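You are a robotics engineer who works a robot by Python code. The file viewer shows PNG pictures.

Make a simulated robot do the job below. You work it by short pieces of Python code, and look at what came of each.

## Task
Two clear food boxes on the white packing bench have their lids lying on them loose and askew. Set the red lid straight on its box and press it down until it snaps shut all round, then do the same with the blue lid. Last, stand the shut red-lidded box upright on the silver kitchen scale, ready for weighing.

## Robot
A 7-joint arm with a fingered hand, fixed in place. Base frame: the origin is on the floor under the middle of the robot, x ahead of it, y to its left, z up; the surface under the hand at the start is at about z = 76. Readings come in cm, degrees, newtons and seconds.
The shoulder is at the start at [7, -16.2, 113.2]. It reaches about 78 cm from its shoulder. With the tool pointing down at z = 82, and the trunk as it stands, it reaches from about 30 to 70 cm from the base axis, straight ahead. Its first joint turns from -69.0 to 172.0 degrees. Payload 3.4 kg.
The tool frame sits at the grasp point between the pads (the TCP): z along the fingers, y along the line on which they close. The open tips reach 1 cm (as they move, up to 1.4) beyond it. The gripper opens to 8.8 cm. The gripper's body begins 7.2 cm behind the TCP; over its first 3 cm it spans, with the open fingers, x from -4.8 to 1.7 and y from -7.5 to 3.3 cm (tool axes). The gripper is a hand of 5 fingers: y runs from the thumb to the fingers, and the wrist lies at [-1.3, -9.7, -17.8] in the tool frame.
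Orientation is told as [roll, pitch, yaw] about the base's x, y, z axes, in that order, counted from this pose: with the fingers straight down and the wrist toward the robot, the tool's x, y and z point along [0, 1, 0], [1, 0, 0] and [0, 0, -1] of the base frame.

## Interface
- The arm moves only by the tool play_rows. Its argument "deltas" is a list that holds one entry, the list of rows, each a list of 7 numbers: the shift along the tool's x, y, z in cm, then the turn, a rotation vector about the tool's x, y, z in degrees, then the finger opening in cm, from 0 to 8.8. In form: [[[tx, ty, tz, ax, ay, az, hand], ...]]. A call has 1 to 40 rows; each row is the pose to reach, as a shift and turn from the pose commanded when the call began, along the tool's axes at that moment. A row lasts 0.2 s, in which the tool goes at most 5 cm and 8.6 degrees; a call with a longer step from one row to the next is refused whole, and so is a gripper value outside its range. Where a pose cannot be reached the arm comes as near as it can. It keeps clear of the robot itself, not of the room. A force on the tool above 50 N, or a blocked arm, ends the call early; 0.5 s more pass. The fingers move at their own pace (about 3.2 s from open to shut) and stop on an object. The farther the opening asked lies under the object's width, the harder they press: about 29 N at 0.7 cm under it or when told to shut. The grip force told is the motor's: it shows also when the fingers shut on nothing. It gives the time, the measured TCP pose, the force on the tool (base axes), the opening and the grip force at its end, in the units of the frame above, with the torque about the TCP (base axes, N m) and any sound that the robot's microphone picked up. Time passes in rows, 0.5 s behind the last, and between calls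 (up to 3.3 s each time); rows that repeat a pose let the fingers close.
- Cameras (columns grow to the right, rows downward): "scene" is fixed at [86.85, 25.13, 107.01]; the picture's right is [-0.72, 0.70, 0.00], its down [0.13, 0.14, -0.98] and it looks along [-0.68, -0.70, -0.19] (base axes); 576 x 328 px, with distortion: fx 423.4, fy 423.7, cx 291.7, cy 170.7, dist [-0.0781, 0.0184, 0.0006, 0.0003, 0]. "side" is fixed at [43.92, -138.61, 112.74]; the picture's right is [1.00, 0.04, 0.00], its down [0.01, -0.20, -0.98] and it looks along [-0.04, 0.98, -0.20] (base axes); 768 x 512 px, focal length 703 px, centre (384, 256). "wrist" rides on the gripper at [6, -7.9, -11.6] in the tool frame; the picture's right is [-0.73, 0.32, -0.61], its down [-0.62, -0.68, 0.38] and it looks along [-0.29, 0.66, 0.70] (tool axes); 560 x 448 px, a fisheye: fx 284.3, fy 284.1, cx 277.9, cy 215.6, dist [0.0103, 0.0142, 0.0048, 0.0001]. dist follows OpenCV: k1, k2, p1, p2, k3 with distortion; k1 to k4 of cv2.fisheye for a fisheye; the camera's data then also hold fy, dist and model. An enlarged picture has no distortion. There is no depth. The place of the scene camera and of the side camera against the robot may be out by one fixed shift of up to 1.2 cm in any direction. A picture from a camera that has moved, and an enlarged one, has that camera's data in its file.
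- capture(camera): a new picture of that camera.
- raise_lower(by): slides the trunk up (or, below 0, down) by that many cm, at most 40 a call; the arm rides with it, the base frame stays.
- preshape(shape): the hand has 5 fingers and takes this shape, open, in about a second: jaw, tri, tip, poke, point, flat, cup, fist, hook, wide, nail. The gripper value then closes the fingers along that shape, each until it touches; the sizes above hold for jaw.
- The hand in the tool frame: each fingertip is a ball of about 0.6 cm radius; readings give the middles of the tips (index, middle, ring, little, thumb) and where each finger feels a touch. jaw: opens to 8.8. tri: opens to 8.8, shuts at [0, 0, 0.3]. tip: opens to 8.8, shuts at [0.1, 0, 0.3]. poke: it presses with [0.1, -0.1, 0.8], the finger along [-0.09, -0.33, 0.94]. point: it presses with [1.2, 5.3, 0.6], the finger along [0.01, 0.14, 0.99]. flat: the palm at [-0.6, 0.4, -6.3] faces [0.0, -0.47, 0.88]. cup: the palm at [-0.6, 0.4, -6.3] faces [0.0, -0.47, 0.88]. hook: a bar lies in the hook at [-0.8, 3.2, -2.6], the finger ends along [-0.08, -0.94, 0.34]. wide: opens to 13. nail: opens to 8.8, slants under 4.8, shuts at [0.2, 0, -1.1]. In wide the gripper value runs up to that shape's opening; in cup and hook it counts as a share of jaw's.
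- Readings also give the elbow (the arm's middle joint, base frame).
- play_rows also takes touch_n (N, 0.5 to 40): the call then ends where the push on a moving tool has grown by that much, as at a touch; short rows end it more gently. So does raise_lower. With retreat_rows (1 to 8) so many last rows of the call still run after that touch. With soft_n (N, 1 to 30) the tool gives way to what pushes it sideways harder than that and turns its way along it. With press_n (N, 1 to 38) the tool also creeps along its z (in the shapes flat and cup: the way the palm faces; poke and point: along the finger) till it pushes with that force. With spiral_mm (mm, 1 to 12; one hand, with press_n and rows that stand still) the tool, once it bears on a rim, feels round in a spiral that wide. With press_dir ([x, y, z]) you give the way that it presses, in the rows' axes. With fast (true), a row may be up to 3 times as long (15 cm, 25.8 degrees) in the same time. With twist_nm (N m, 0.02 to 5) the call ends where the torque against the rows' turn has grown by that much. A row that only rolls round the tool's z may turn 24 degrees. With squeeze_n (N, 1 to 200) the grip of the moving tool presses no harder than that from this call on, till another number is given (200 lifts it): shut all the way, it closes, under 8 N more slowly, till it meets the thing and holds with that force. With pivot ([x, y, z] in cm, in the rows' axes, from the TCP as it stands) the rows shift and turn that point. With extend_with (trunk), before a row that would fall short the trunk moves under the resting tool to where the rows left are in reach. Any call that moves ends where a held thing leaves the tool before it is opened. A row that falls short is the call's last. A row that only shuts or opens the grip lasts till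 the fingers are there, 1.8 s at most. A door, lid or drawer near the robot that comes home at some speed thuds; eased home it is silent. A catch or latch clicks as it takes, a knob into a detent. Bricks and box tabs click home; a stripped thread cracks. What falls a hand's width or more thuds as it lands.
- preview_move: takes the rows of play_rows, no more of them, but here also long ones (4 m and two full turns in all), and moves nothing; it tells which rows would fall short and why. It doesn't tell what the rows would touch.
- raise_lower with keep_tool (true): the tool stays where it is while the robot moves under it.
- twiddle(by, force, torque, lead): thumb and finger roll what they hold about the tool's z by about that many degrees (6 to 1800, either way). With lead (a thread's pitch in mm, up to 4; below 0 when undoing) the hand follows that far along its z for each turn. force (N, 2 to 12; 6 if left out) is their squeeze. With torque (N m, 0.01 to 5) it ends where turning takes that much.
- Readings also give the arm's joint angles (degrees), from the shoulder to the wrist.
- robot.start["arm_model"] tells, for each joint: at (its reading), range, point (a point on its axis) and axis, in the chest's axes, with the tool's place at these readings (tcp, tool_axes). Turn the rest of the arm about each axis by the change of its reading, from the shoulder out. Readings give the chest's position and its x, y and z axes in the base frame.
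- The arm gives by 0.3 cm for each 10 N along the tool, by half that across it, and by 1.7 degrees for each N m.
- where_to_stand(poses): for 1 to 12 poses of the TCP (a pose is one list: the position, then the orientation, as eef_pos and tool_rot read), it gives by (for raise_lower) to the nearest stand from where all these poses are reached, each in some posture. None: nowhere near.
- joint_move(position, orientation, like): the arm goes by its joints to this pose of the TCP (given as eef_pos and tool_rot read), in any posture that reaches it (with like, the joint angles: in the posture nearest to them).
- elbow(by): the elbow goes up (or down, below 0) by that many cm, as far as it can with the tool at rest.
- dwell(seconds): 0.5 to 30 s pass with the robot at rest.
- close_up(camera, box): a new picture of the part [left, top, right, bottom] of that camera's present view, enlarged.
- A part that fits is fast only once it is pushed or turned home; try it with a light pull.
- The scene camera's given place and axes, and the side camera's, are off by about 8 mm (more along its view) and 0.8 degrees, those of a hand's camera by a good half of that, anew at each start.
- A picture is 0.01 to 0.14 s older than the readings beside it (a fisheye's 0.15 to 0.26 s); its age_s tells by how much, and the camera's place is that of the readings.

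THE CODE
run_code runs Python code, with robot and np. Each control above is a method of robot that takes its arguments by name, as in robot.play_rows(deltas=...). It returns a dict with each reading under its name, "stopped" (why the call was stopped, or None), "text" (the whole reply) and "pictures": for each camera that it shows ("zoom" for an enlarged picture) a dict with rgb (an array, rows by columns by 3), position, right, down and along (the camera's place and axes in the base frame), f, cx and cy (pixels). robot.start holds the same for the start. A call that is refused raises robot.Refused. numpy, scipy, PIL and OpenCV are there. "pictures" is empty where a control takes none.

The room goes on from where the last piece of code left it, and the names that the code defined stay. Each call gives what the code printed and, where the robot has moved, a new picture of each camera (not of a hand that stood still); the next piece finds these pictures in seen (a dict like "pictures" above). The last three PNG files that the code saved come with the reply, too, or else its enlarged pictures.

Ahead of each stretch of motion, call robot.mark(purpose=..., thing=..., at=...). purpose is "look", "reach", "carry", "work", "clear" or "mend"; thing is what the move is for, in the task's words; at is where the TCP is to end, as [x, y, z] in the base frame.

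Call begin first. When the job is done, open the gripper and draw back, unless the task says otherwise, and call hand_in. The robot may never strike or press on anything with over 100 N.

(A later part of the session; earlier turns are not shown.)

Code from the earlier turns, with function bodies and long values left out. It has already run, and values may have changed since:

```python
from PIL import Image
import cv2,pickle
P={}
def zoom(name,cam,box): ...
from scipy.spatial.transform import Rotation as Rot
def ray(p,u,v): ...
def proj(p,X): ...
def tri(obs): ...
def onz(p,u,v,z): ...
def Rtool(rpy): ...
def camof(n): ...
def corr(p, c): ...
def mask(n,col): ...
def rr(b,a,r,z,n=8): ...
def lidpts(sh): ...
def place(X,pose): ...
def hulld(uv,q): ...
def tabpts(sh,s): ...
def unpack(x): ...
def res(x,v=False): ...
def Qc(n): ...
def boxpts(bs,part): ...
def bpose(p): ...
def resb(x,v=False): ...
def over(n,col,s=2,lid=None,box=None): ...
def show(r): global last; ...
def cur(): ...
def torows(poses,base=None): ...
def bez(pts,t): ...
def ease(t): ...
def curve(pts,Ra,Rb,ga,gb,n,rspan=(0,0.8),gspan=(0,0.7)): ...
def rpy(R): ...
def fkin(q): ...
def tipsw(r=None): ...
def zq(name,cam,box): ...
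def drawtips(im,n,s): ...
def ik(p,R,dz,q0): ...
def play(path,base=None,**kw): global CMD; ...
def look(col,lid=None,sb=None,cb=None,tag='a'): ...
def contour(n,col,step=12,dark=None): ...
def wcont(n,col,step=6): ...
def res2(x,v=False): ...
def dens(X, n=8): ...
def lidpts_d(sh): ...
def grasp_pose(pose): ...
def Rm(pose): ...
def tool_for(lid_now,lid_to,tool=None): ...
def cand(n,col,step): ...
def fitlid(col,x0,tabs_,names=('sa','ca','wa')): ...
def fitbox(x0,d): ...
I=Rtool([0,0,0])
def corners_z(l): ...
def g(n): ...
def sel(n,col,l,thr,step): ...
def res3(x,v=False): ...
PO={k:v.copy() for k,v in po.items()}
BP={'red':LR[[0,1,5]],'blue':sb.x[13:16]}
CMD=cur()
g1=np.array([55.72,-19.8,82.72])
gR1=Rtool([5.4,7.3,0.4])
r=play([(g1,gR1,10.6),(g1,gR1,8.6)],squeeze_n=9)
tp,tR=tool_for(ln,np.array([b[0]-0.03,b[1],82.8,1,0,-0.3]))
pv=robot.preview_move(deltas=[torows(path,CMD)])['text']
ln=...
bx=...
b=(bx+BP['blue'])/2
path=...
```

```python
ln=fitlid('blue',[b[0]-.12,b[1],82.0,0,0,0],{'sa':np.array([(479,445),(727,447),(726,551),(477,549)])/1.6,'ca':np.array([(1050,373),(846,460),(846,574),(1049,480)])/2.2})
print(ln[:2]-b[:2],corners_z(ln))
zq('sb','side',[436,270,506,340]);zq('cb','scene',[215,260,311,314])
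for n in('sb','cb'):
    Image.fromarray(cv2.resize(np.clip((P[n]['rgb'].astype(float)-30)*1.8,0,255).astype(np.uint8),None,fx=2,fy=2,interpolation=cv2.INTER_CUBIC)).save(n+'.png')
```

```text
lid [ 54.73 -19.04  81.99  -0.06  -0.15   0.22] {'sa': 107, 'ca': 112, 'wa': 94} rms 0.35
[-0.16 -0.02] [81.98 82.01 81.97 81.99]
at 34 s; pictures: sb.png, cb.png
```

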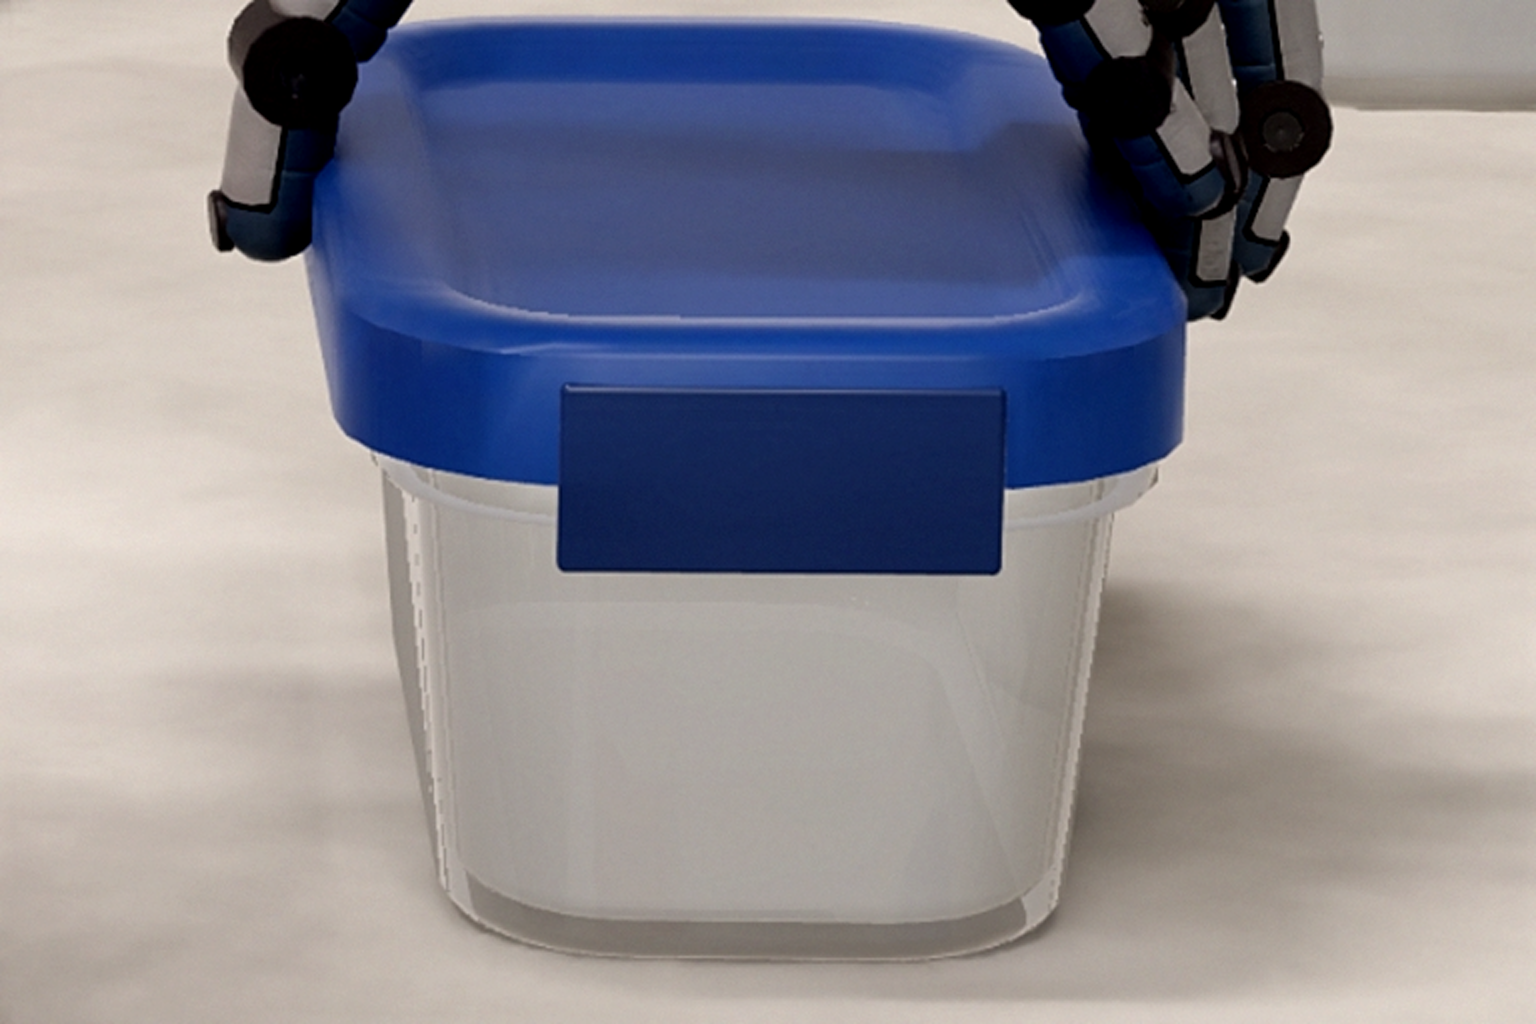

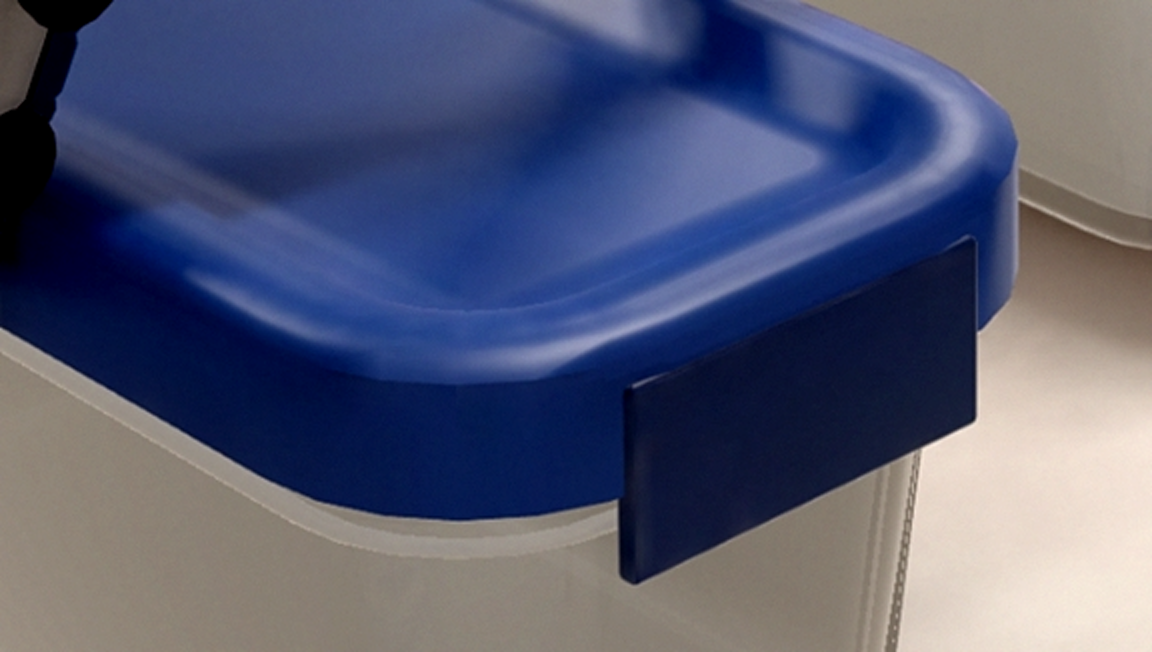

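```python
CMD=cur();p,R=CMD
R2=Rot.from_euler('z',-0.3,degrees=True).as_matrix()@R
d=np.array([0.16,0.02,0])
path=[(p+d*0.6+[0,0,0.15],R2,8.6),(p+d+[0,0,0.08],R2,8.6)]+[(p+d+[0,0,-z],R2,8.6) for z in np.arange(0.15,1.5,0.22)]
robot.mark(purpose='carry',thing='blue lid',at=(p+d-[0,0,.85]).round(1).tolist())
play(path,touch_n=5)
look('blue',np.array([b[0],b[1],81.15,0,0,b[2]]))
```

```text
time: 35.9
eef_pos: [55.34, -18.65, 82.07]
tool_rot: [2.1, -1.8, -2.0]
ft_force: [-0.4, -0.2, 0.2]
wrist_torque: [0.0, -0.03, -0.01]
opening: 9.89
grasp_force: 8.8
shape: wide
fingertips: [[0.45, 5.1, 0.04], [-0.95, 5.58, -0.17], [-2.28, 4.87, -0.01], [-3.68, 4.87, -1.62], [0.11, -5.75, -0.28]]
touch: [[0.6, 4.48, -0.7], -, [-2.3, 4.51, -0.23], -, [0.07, -5.29, -0.76]]
joint angles: [-62.6, 139.4, 37.1, 106.9, 51.0, -38.5, 92.6]
elbow: [30.09, -34.92, 114.93]
joints allow a turn about the tool's z of: [30.0, -30.0]
trunk travel left (down, up): [-54.2, 39.8]
chest position: [0.06, -0.16, 105.65]
chest axes: [[1.0, 0.0, -0.0006], [0.0, 1.0, 0.0017], [0.0006, -0.0017, 1.0]]
stopped in row 9: the force on the tool changed by as much as was asked; the commanded pose now lies on the row's line, as far along as the tool got
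at 36 s; pictures: scene, wrist, side, sa.png, ca.png, wa.png
```

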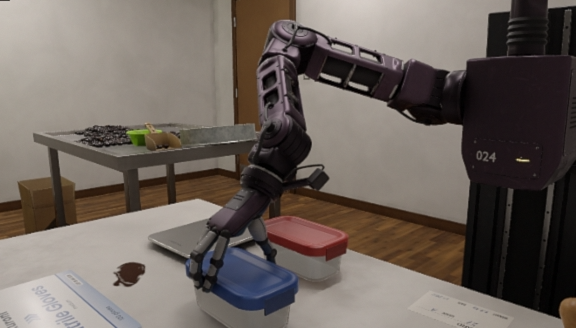

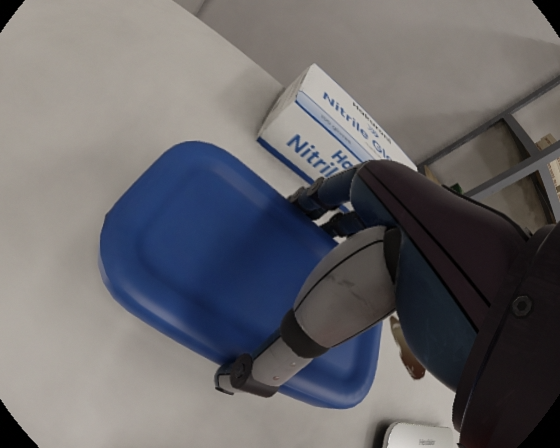

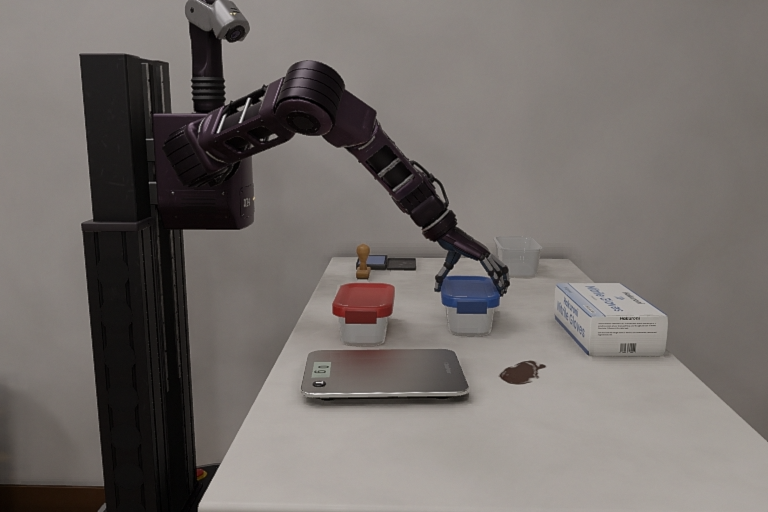

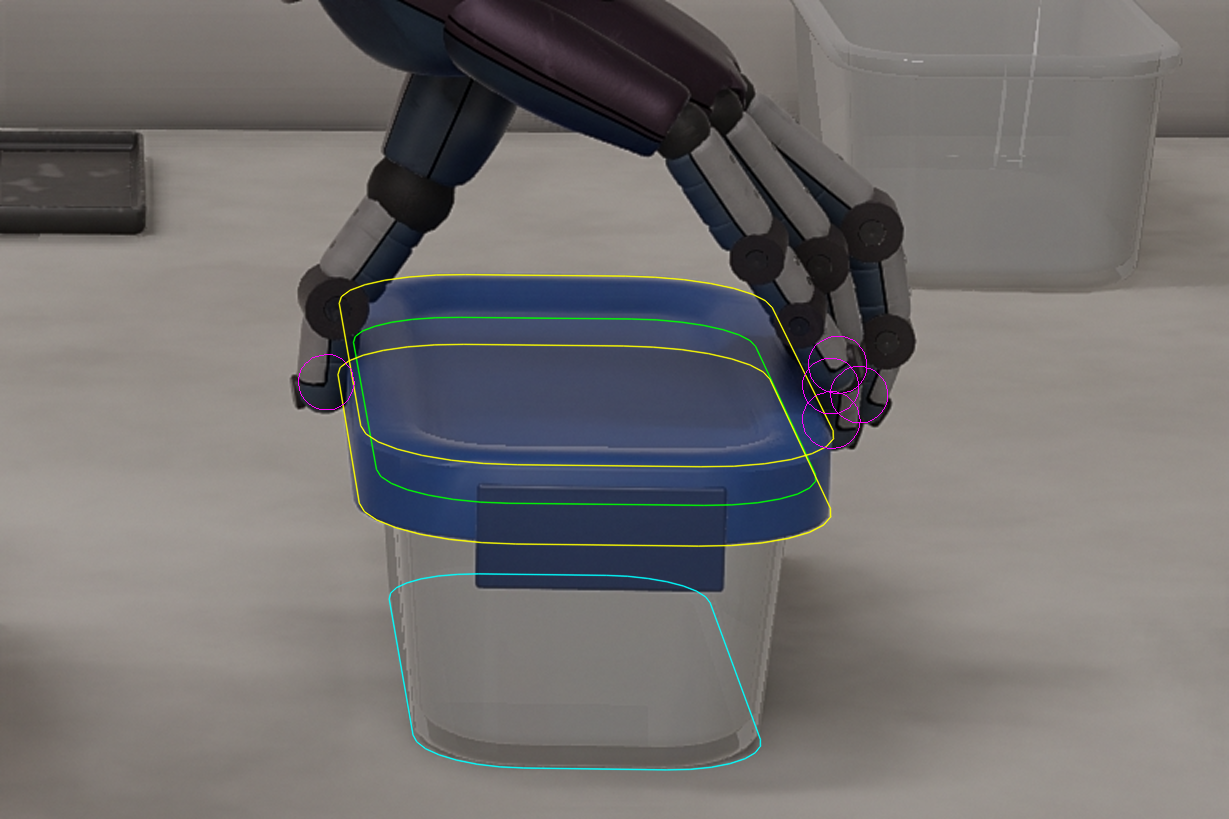

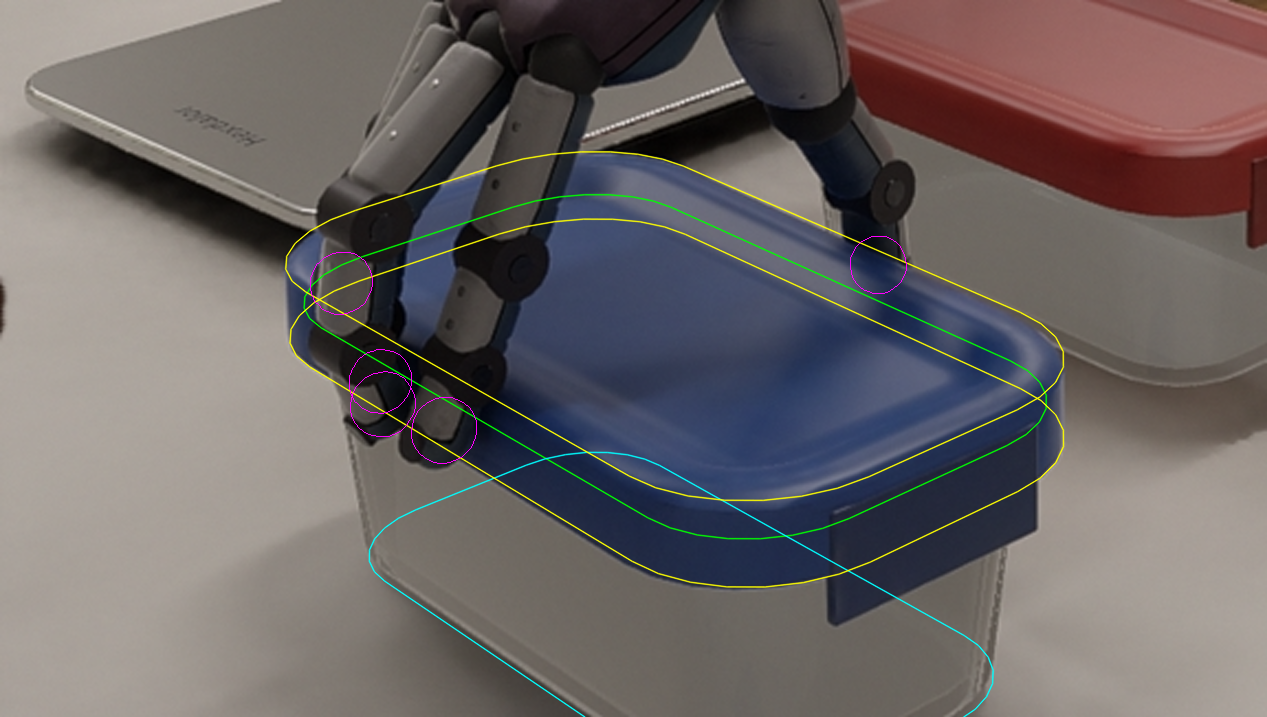

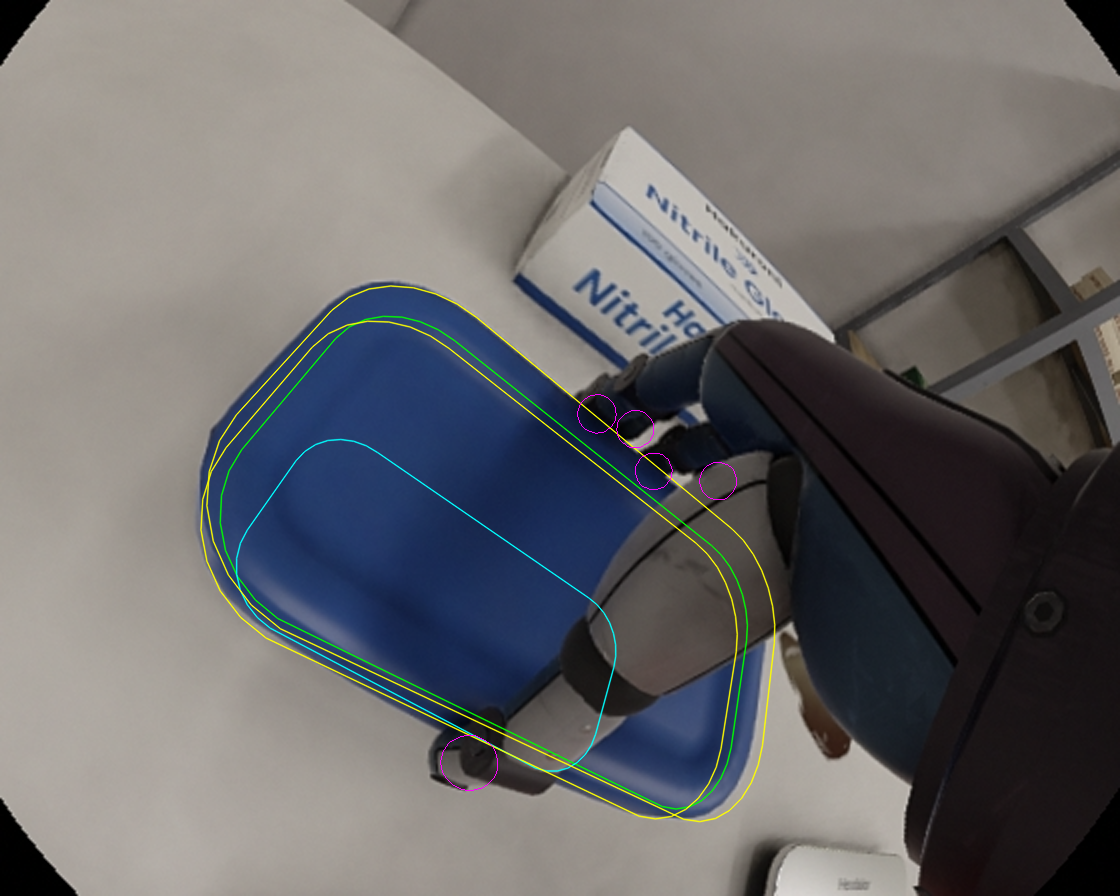

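```python
robot.mark(purpose='work',thing='blue lid',at=[54.9,-18.8,83.2])
p,R=CMD
up=np.array([54.9,-18.8,84.9])
path=[(p,R,11.0)]+curve([p,p+[0,0,2],up],R,I,11.0,11.0,3,rspan=(0,1))+[(up,I,4.6)]
play(path,squeeze_n=200)
look('blue',None,tag='r')
Lb0=fitlid('blue',[b[0],b[1],81.15,0,0,-0.3],{},names=('sr','cr'))
if abs(Lb0[2]-81.15)<0.15 and np.abs(Lb0[3:5]).max()<1.3:
    zs=[84.3,83.9]+list(np.arange(83.65,81.1,-0.22))
    play([([54.9,-18.8,z],I,4.6) for z in zs],touch_n=33)
look('blue',Lb0)
Lb1=fitlid('blue',Lb0-[0,0,.12,0,0,0],{},names=('sa','ca'));print(corners_z(Lb0),corners_z(Lb1))
D=np.vstack([(g('sa')[150:512,120:540].astype(float)-g('sr')[150:512,120:540]),(g('ca')[50:326,100:520].astype(float)-g('cr')[50:326,100:520])])
Image.fromarray(cv2.resize(np.clip(128+2*D,0,255).astype(np.uint8),None,fx=2.2,fy=2.2,interpolation=cv2.INTER_CUBIC)).save('diff.png')
```

```text
time: 39.5
eef_pos: [54.95, -18.72, 84.91]
tool_rot: [0.0, 0.4, 0.3]
ft_force: [-0.7, 0.2, 0.3]
wrist_torque: [-0.02, -0.03, -0.01]
opening: 4.5
grasp_force: 0.1
shape: wide
fingertips: [[0.49, 2.89, 0.26], [-0.93, 2.94, 0.37], [-2.28, 2.87, -0.01], [-3.52, 3.2, -1.04], [0.1, -2.85, 0.24]]
joint angles: [-56.1, 141.2, 34.2, 107.2, 62.0, -37.3, 83.3]
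elbow: [29.11, -34.21, 117.41]
joints allow a turn about the tool's z of: [40.0, -20.0]
trunk travel left (down, up): [-54.2, 39.8]
chest position: [0.08, -0.16, 105.66]
chest axes: [[1.0, 0.0, -0.0009], [0.0, 1.0, 0.0017], [0.0009, -0.0017, 1.0]]
heard: snap
lid [ 54.93 -19.08  81.16  -0.04  -0.11  -0.6 ] {'sr': 109, 'cr': 127} rms 0.38
time: 42.8
eef_pos: [55.2, -18.66, 83.54]
tool_rot: [0.0, -0.5, 0.1]
ft_force: [-0.8, -0.6, 6.8]
wrist_torque: [0.0, 0.07, -0.03]
opening: 4.73
grasp_force: 0.1
shape: wide
fingertips: [[0.65, 3.03, 0.38], [-0.87, 2.92, 0.43], [-2.28, 2.87, -0.01], [-3.52, 3.2, -1.04], [0.1, -2.85, 0.24]]
touch: [-, [-0.8, 3.01, 1.04], -, -, [0.36, -3.36, 1.0]]
joint angles: [-58.9, 141.1, 34.9, 106.3, 57.7, -37.2, 86.3]
elbow: [29.8, -34.51, 116.53]
joints allow a turn about the tool's z of: [30.0, -20.0]
trunk travel left (down, up): [-54.2, 39.8]
chest position: [-0.0, -0.09, 105.47]
chest axes: [[1.0, 0.0003, 0.0004], [-0.0003, 1.0, 0.0014], [-0.0004, -0.0014, 1.0]]
stopped in row 14: the force on the tool changed by as much as was asked; the commanded pose now lies on the row's line, as far along as the tool got
lid [ 55.16 -19.04  81.15  -0.09  -0.1    0.02] {'sa': 101, 'ca': 122} rms 0.3
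[81.16 81.17 81.15 81.16] [81.16 81.17 81.13 81.15]
at 43 s; pictures: scene, wrist, side, ca.png, wa.png, diff.png
```

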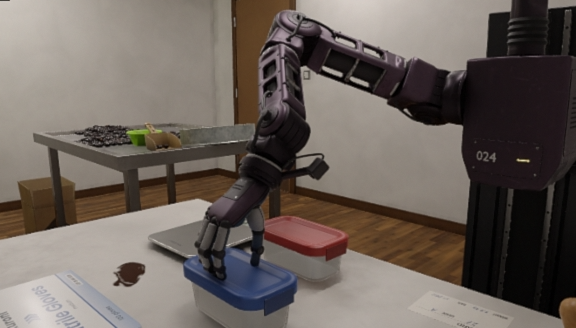

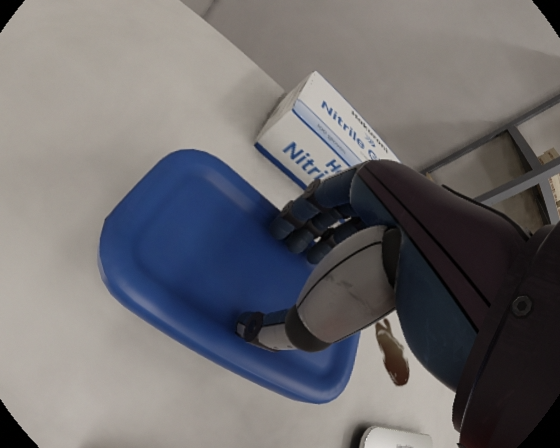

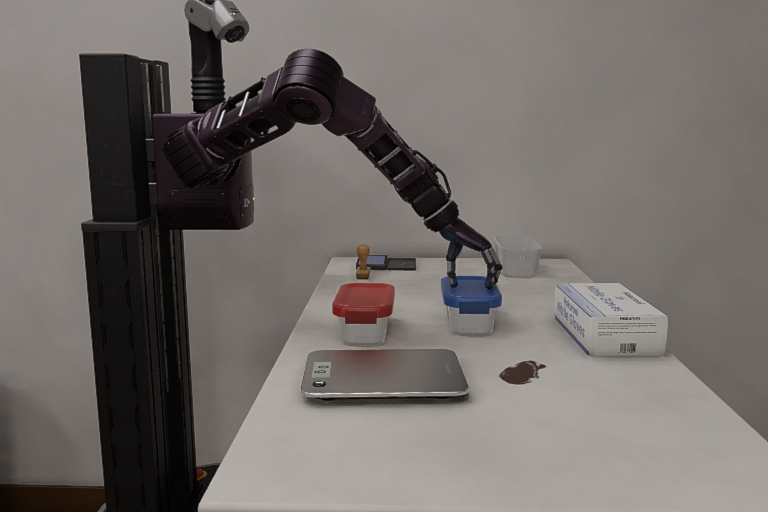

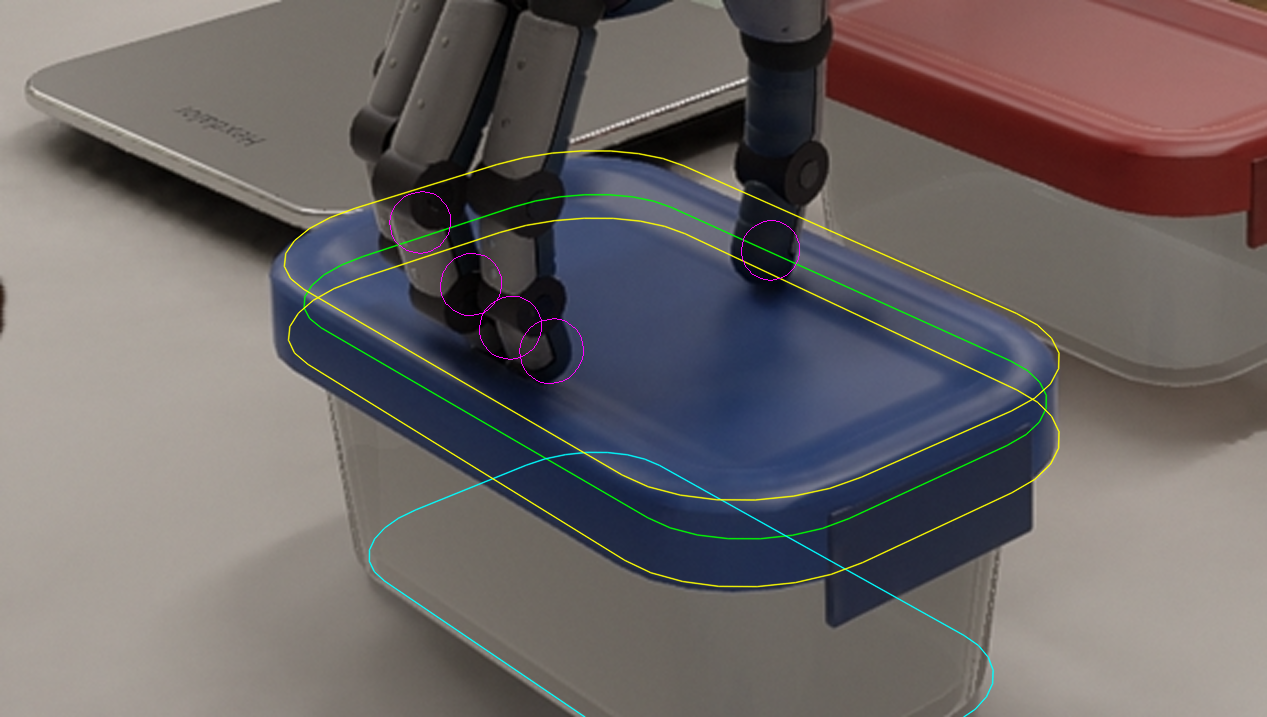

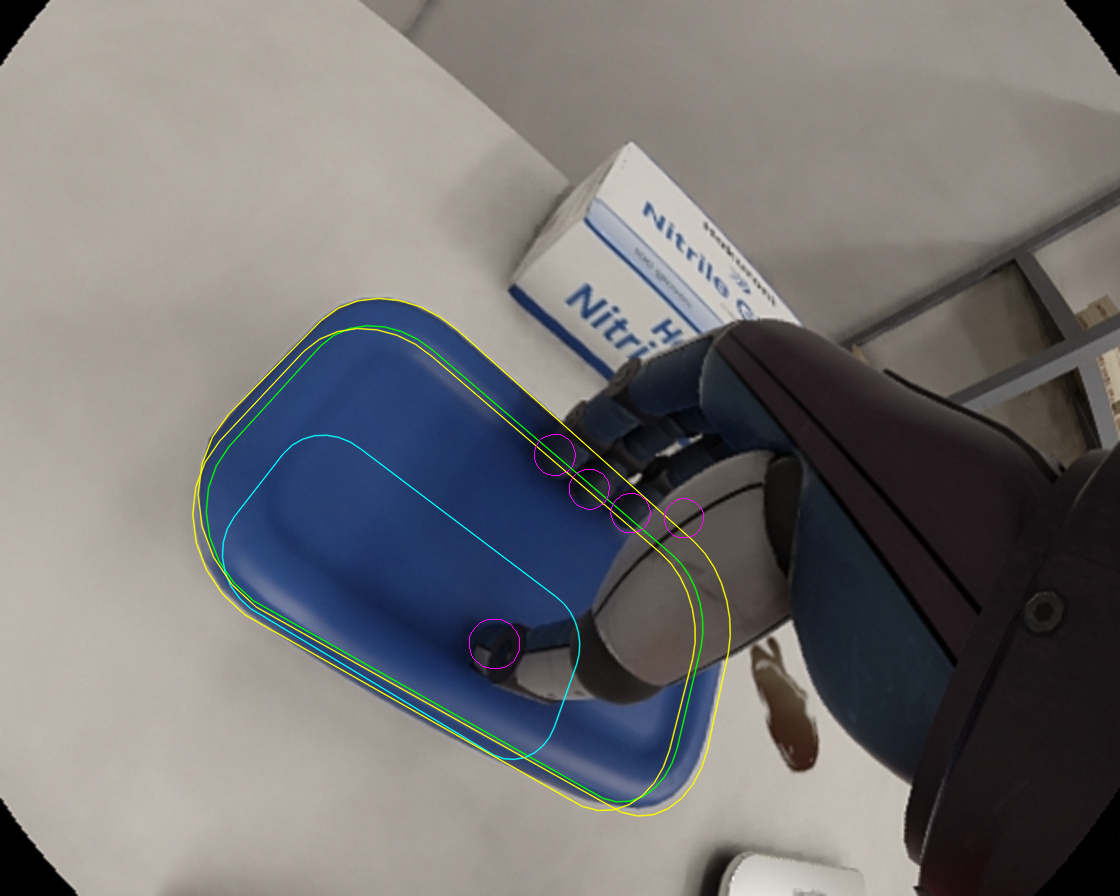

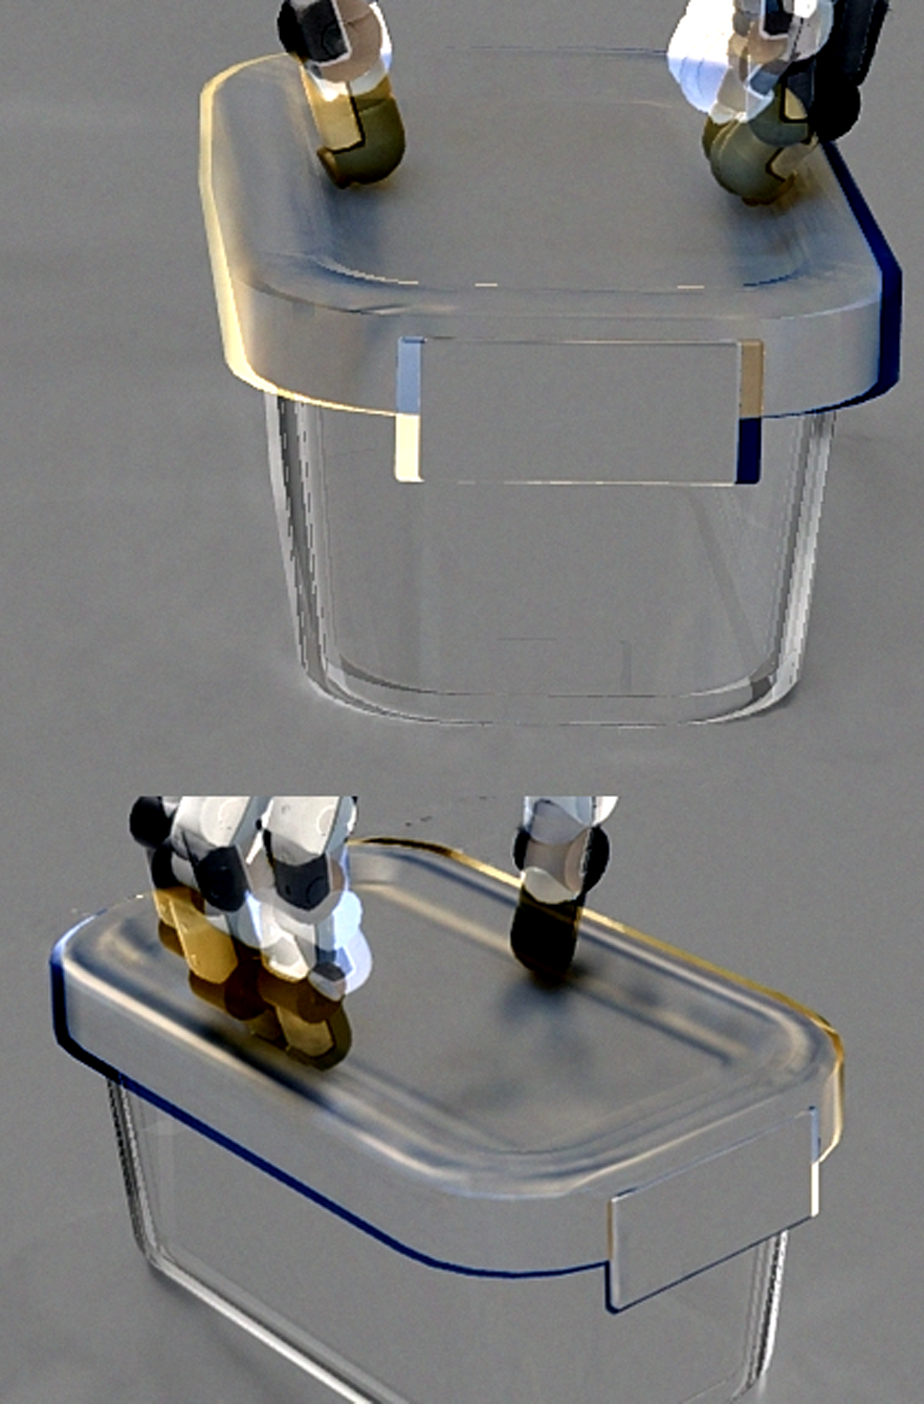

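```python
zq('sq','side',[318,250,425,350])
def tabedge(n,x0,x1,y0,y1):
    pr=g(n)[y0:y1,x0:x1,1].astype(float).mean(1);d=np.diff(pr);i=d.argmax();w=np.clip(d[i-3:i+4],0,None)
    return round(y0+0.5+float((np.arange(i-3,i+4)*w).sum()/w.sum()),2)
print('red tab bottom edge: rest, pressed, released, now',[tabedge(n,280,380,360,395) for n in('srest','sP','sRed','sq')])
P['sB1']=P['sa'];P['cB1']=P['ca']
robot.mark(purpose='work',thing='blue lid',at=[55.1,-18.7,83.3])
p,R=CMD
zs=list(np.arange(83.2,80.6,-0.2))
play([([p[0]-0.1*(p[2]-z),p[1],z],R,4.6) for z in zs],touch_n=40)
look('blue',Lb1)
Lb2=fitlid('blue',Lb1-[0,0,.06,0,0,0],{},names=('sa','ca'));print(corners_z(Lb1),corners_z(Lb2))
print('blue tab edge',[tabedge(n,330,430,350,390) for n in('sr','sB1','sa')])
```

```text
red tab bottom edge: rest, pressed, released, now [375.21, 378.61, 378.74, 378.74]
time: 45.5
eef_pos: [55.62, -18.66, 83.53]
tool_rot: [-0.1, -0.4, 0.2]
ft_force: [1.0, -0.6, 8.1]
wrist_torque: [-0.01, 0.04, -0.05]
opening: 4.74
grasp_force: 0.1
shape: wide
fingertips: [[0.49, 2.81, 0.25], [-0.9, 2.72, 0.43], [-2.28, 2.87, -0.01], [-3.52, 3.2, -1.04], [0.25, -3.11, 0.3]]
touch: [-, [-0.82, 2.61, 1.02], -, -, [0.45, -3.48, 1.0]]
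joint angles: [-59.0, 141.8, 34.8, 105.5, 58.5, -36.8, 85.8]
elbow: [29.87, -33.98, 116.59]
joints allow a turn about the tool's z of: [30.0, -20.0]
trunk travel left (down, up): [-54.2, 39.8]
chest position: [0.01, -0.1, 105.45]
chest axes: [[1.0, 0.0003, 0.0002], [-0.0003, 1.0, 0.0015], [-0.0002, -0.0015, 1.0]]
stopped in row 11: the force on the tool changed by as much as was asked; the commanded pose now lies on the row's line, as far along as the tool got
lid [ 55.23 -18.94  81.16  -0.06  -0.17  -0.91] {'sa': 113, 'ca': 120} rms 0.36
[81.16 81.17 81.13 81.15] [81.16 81.18 81.14 81.16]
blue tab edge [369.04, 368.83, 367.86]
at 46 s; pictures: scene, wrist, side, sa.png, ca.png, wa.png
```

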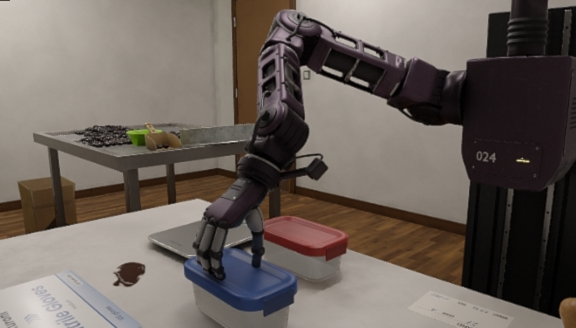

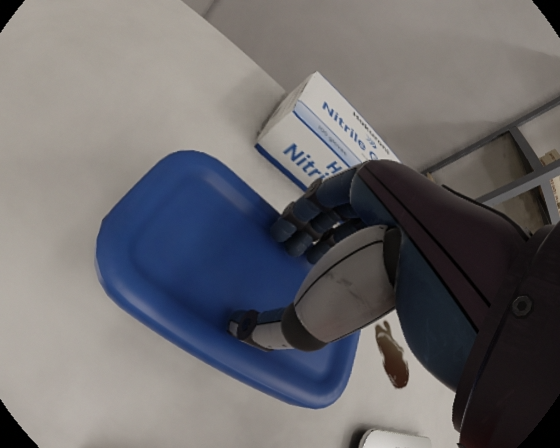

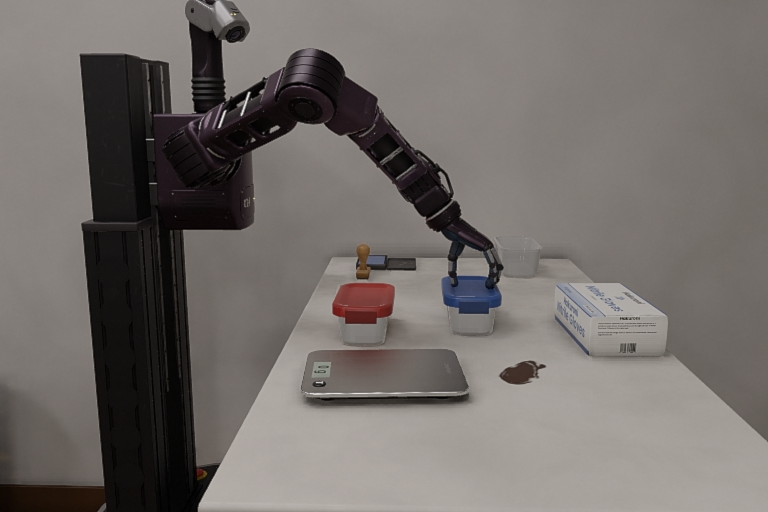

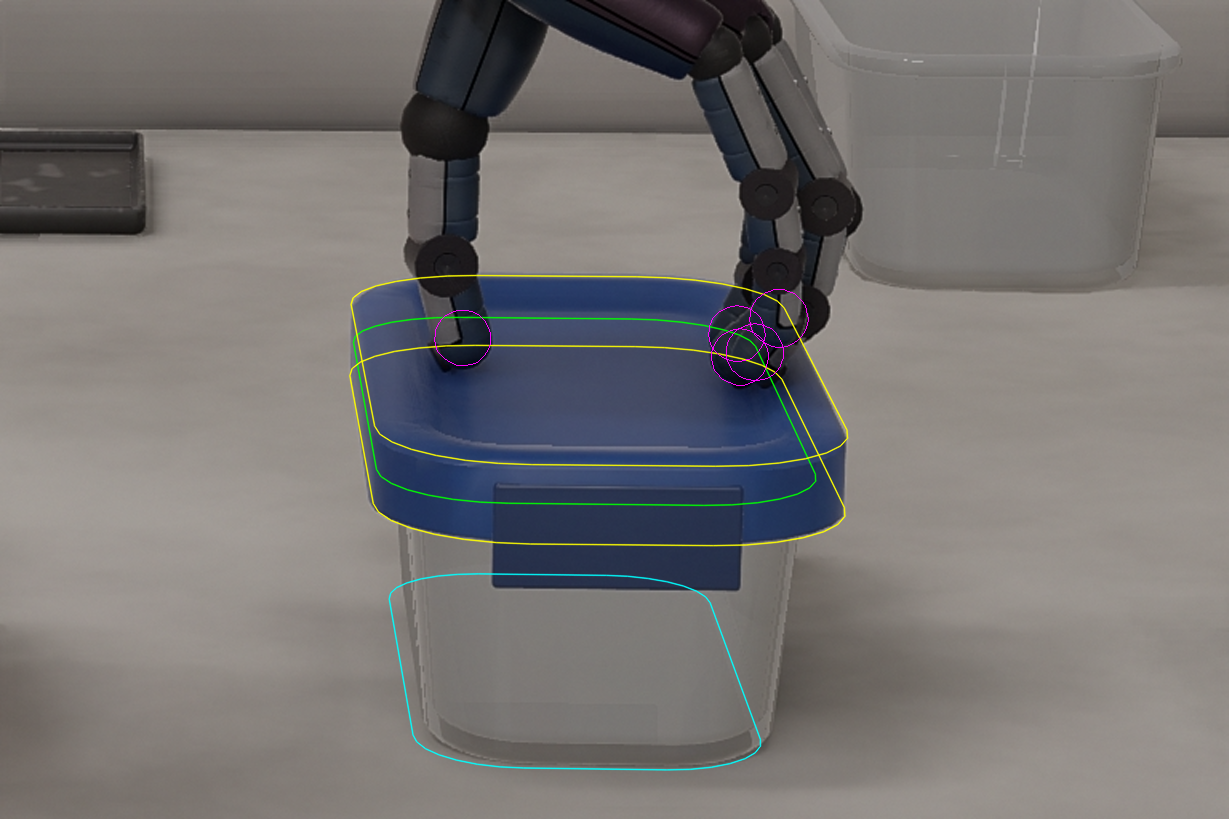

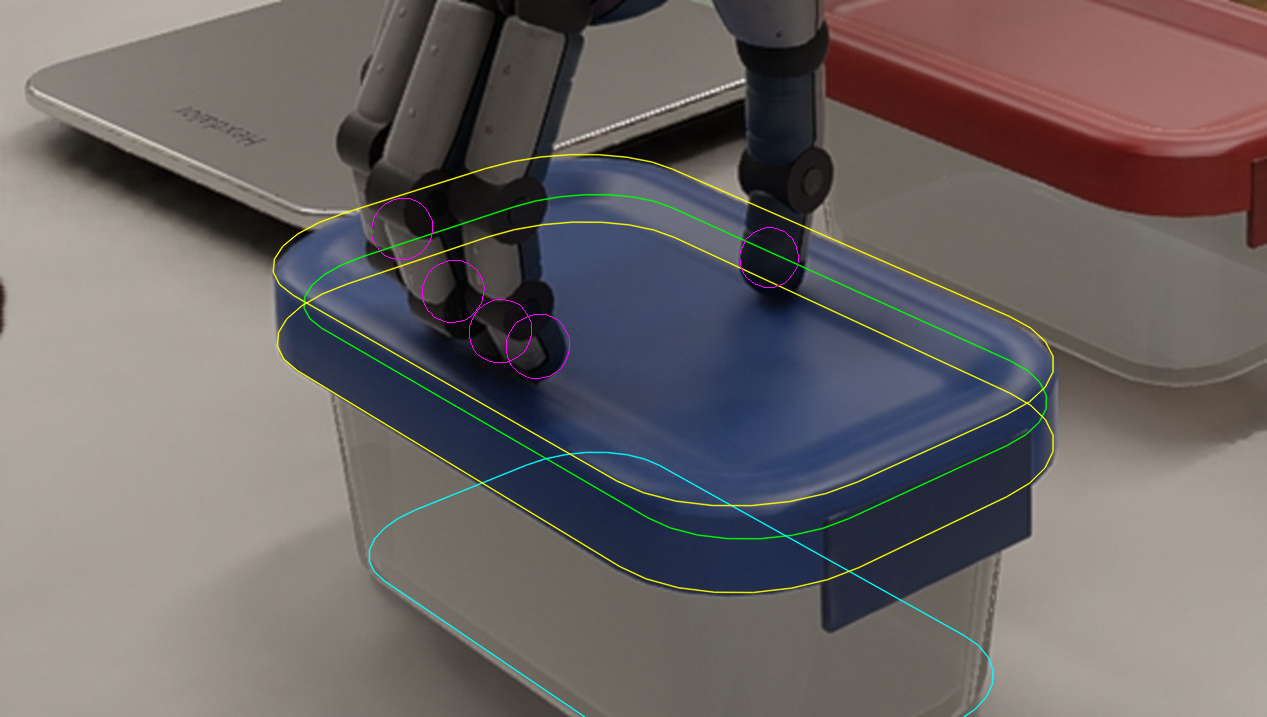

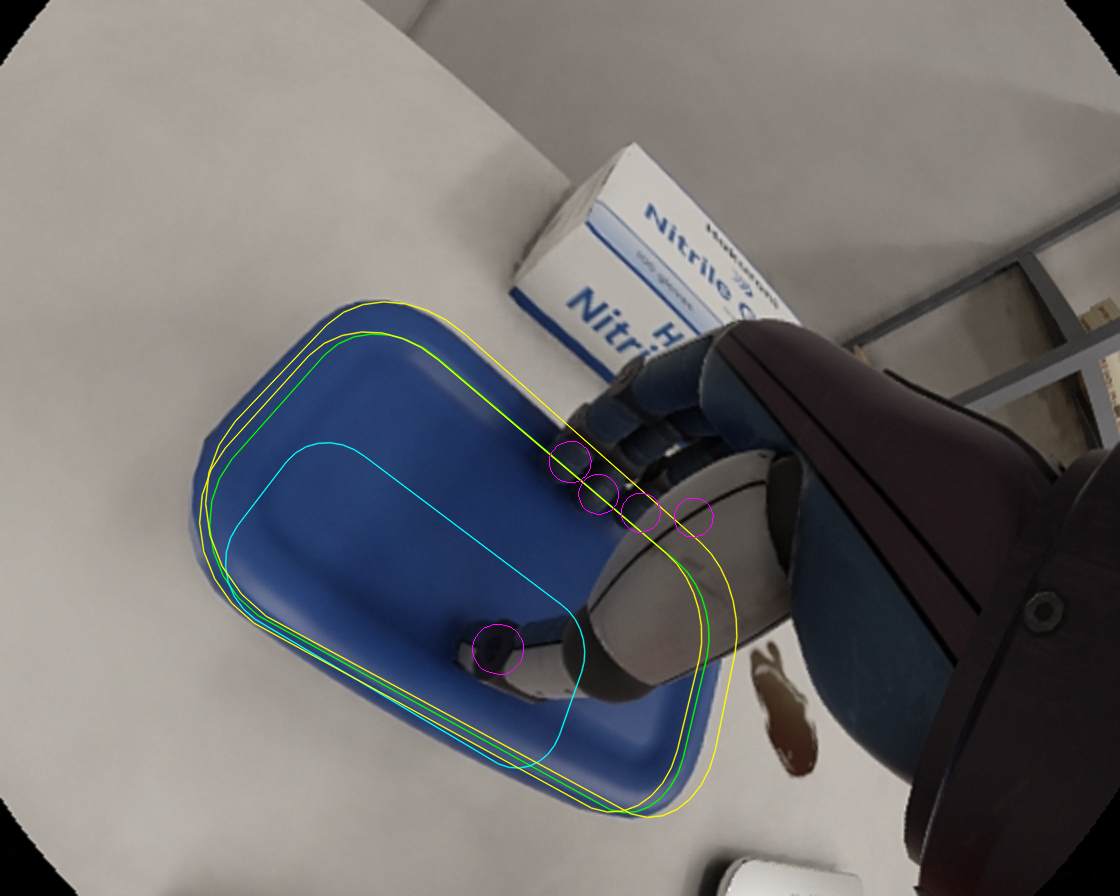

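```python
P['sB2']=P['sa'];P['cB2']=P['ca']
p,R=CMD
gq=np.array([Lb2[0]+0.2,Lb2[1]+0.35,82.0]);Rq=Rtool([0,0,-0.9])
robot.mark(purpose='reach',thing='blue lid',at=gq.round(1).tolist())
up=np.array([gq[0],gq[1],84.9])
path=[((p+up)/2,Rq,4.6),(up,Rq,5.2),(up,Rq,10.0),(up,Rq,11.4)]+curve([up,gq],Rq,Rq,11.4,11.4,4)+[(gq,Rq,11.4),(gq,Rq,8.6),(gq,Rq,8.6)]
r=play(path,squeeze_n=9)
look('blue',Lb2,tag='g')
if r['grasp_force']>4 and not r['stopped']:
    robot.mark(purpose='work',thing='blue lid',at=(gq+[0,0,0.9]).round(1).tolist())
    play([(gq+[0,0,z],Rq,8.6) for z in(0.3,0.6,0.9)])
BP['blue']=Lb2[[0,1,5]]
look('blue',Lb2)
```

```text
time: 51.6
eef_pos: [55.48, -18.54, 81.7]
tool_rot: [0.5, -0.2, -0.8]
ft_force: [-0.4, 0.3, 1.7]
mean force: [-0.1, 0.01, 1.17]
wrist_torque: [-0.02, -0.08, 0.04]
opening: 10.04
grasp_force: 9.3
shape: wide
fingertips: [[0.54, 5.54, -0.14], [-0.86, 5.49, -0.04], [-2.29, 5.31, -0.05], [-3.61, 4.76, -1.62], [0.11, -5.26, -0.14]]
touch: [[0.59, 4.87, -1.03], [-0.85, 4.82, 0.05], [-2.41, 4.91, -0.53], [-3.58, 4.83, -1.18], [0.02, -4.76, -0.96]]
joint angles: [-62.2, 141.7, 35.6, 105.4, 54.4, -37.6, 89.9]
elbow: [30.39, -34.14, 115.43]
joints allow a turn about the tool's z of: [20.0, -20.0]
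trunk travel left (down, up): [-54.2, 39.8]
chest position: [0.05, -0.34, 105.56]
chest axes: [[1.0, 0.0, -0.0006], [0.0, 1.0, 0.0016], [0.0006, -0.0016, 1.0]]
time: 52.8
eef_pos: [55.42, -18.54, 82.5]
tool_rot: [0.5, 0.0, -0.9]
ft_force: [0.9, -0.1, -1.6]
wrist_torque: [0.02, -0.02, -0.02]
opening: 10.04
grasp_force: 8.8
shape: wide
fingertips: [[0.48, 5.34, -0.1], [-0.86, 5.49, -0.04], [-2.29, 5.31, -0.05], [-3.61, 4.76, -1.62], [0.0, -5.3, -0.05]]
touch: [[0.62, 4.96, -1.08], [-0.89, 4.87, -0.02], [-2.34, 4.82, -0.46], [-3.66, 4.83, -1.2], [0.06, -4.78, -0.81]]
joint angles: [-60.7, 141.7, 35.3, 105.8, 56.3, -37.5, 88.7]
elbow: [30.09, -33.77, 116.2]
joints allow a turn about the tool's z of: [30.0, -20.0]
trunk travel left (down, up): [-54.2, 39.8]
chest position: [0.2, -0.15, 105.46]
chest axes: [[1.0, 0.0, -0.0011], [0.0, 1.0, 0.0018], [0.0011, -0.0018, 1.0]]
at 53 s; pictures: scene, wrist, side, sa.png, ca.png, wa.png
```

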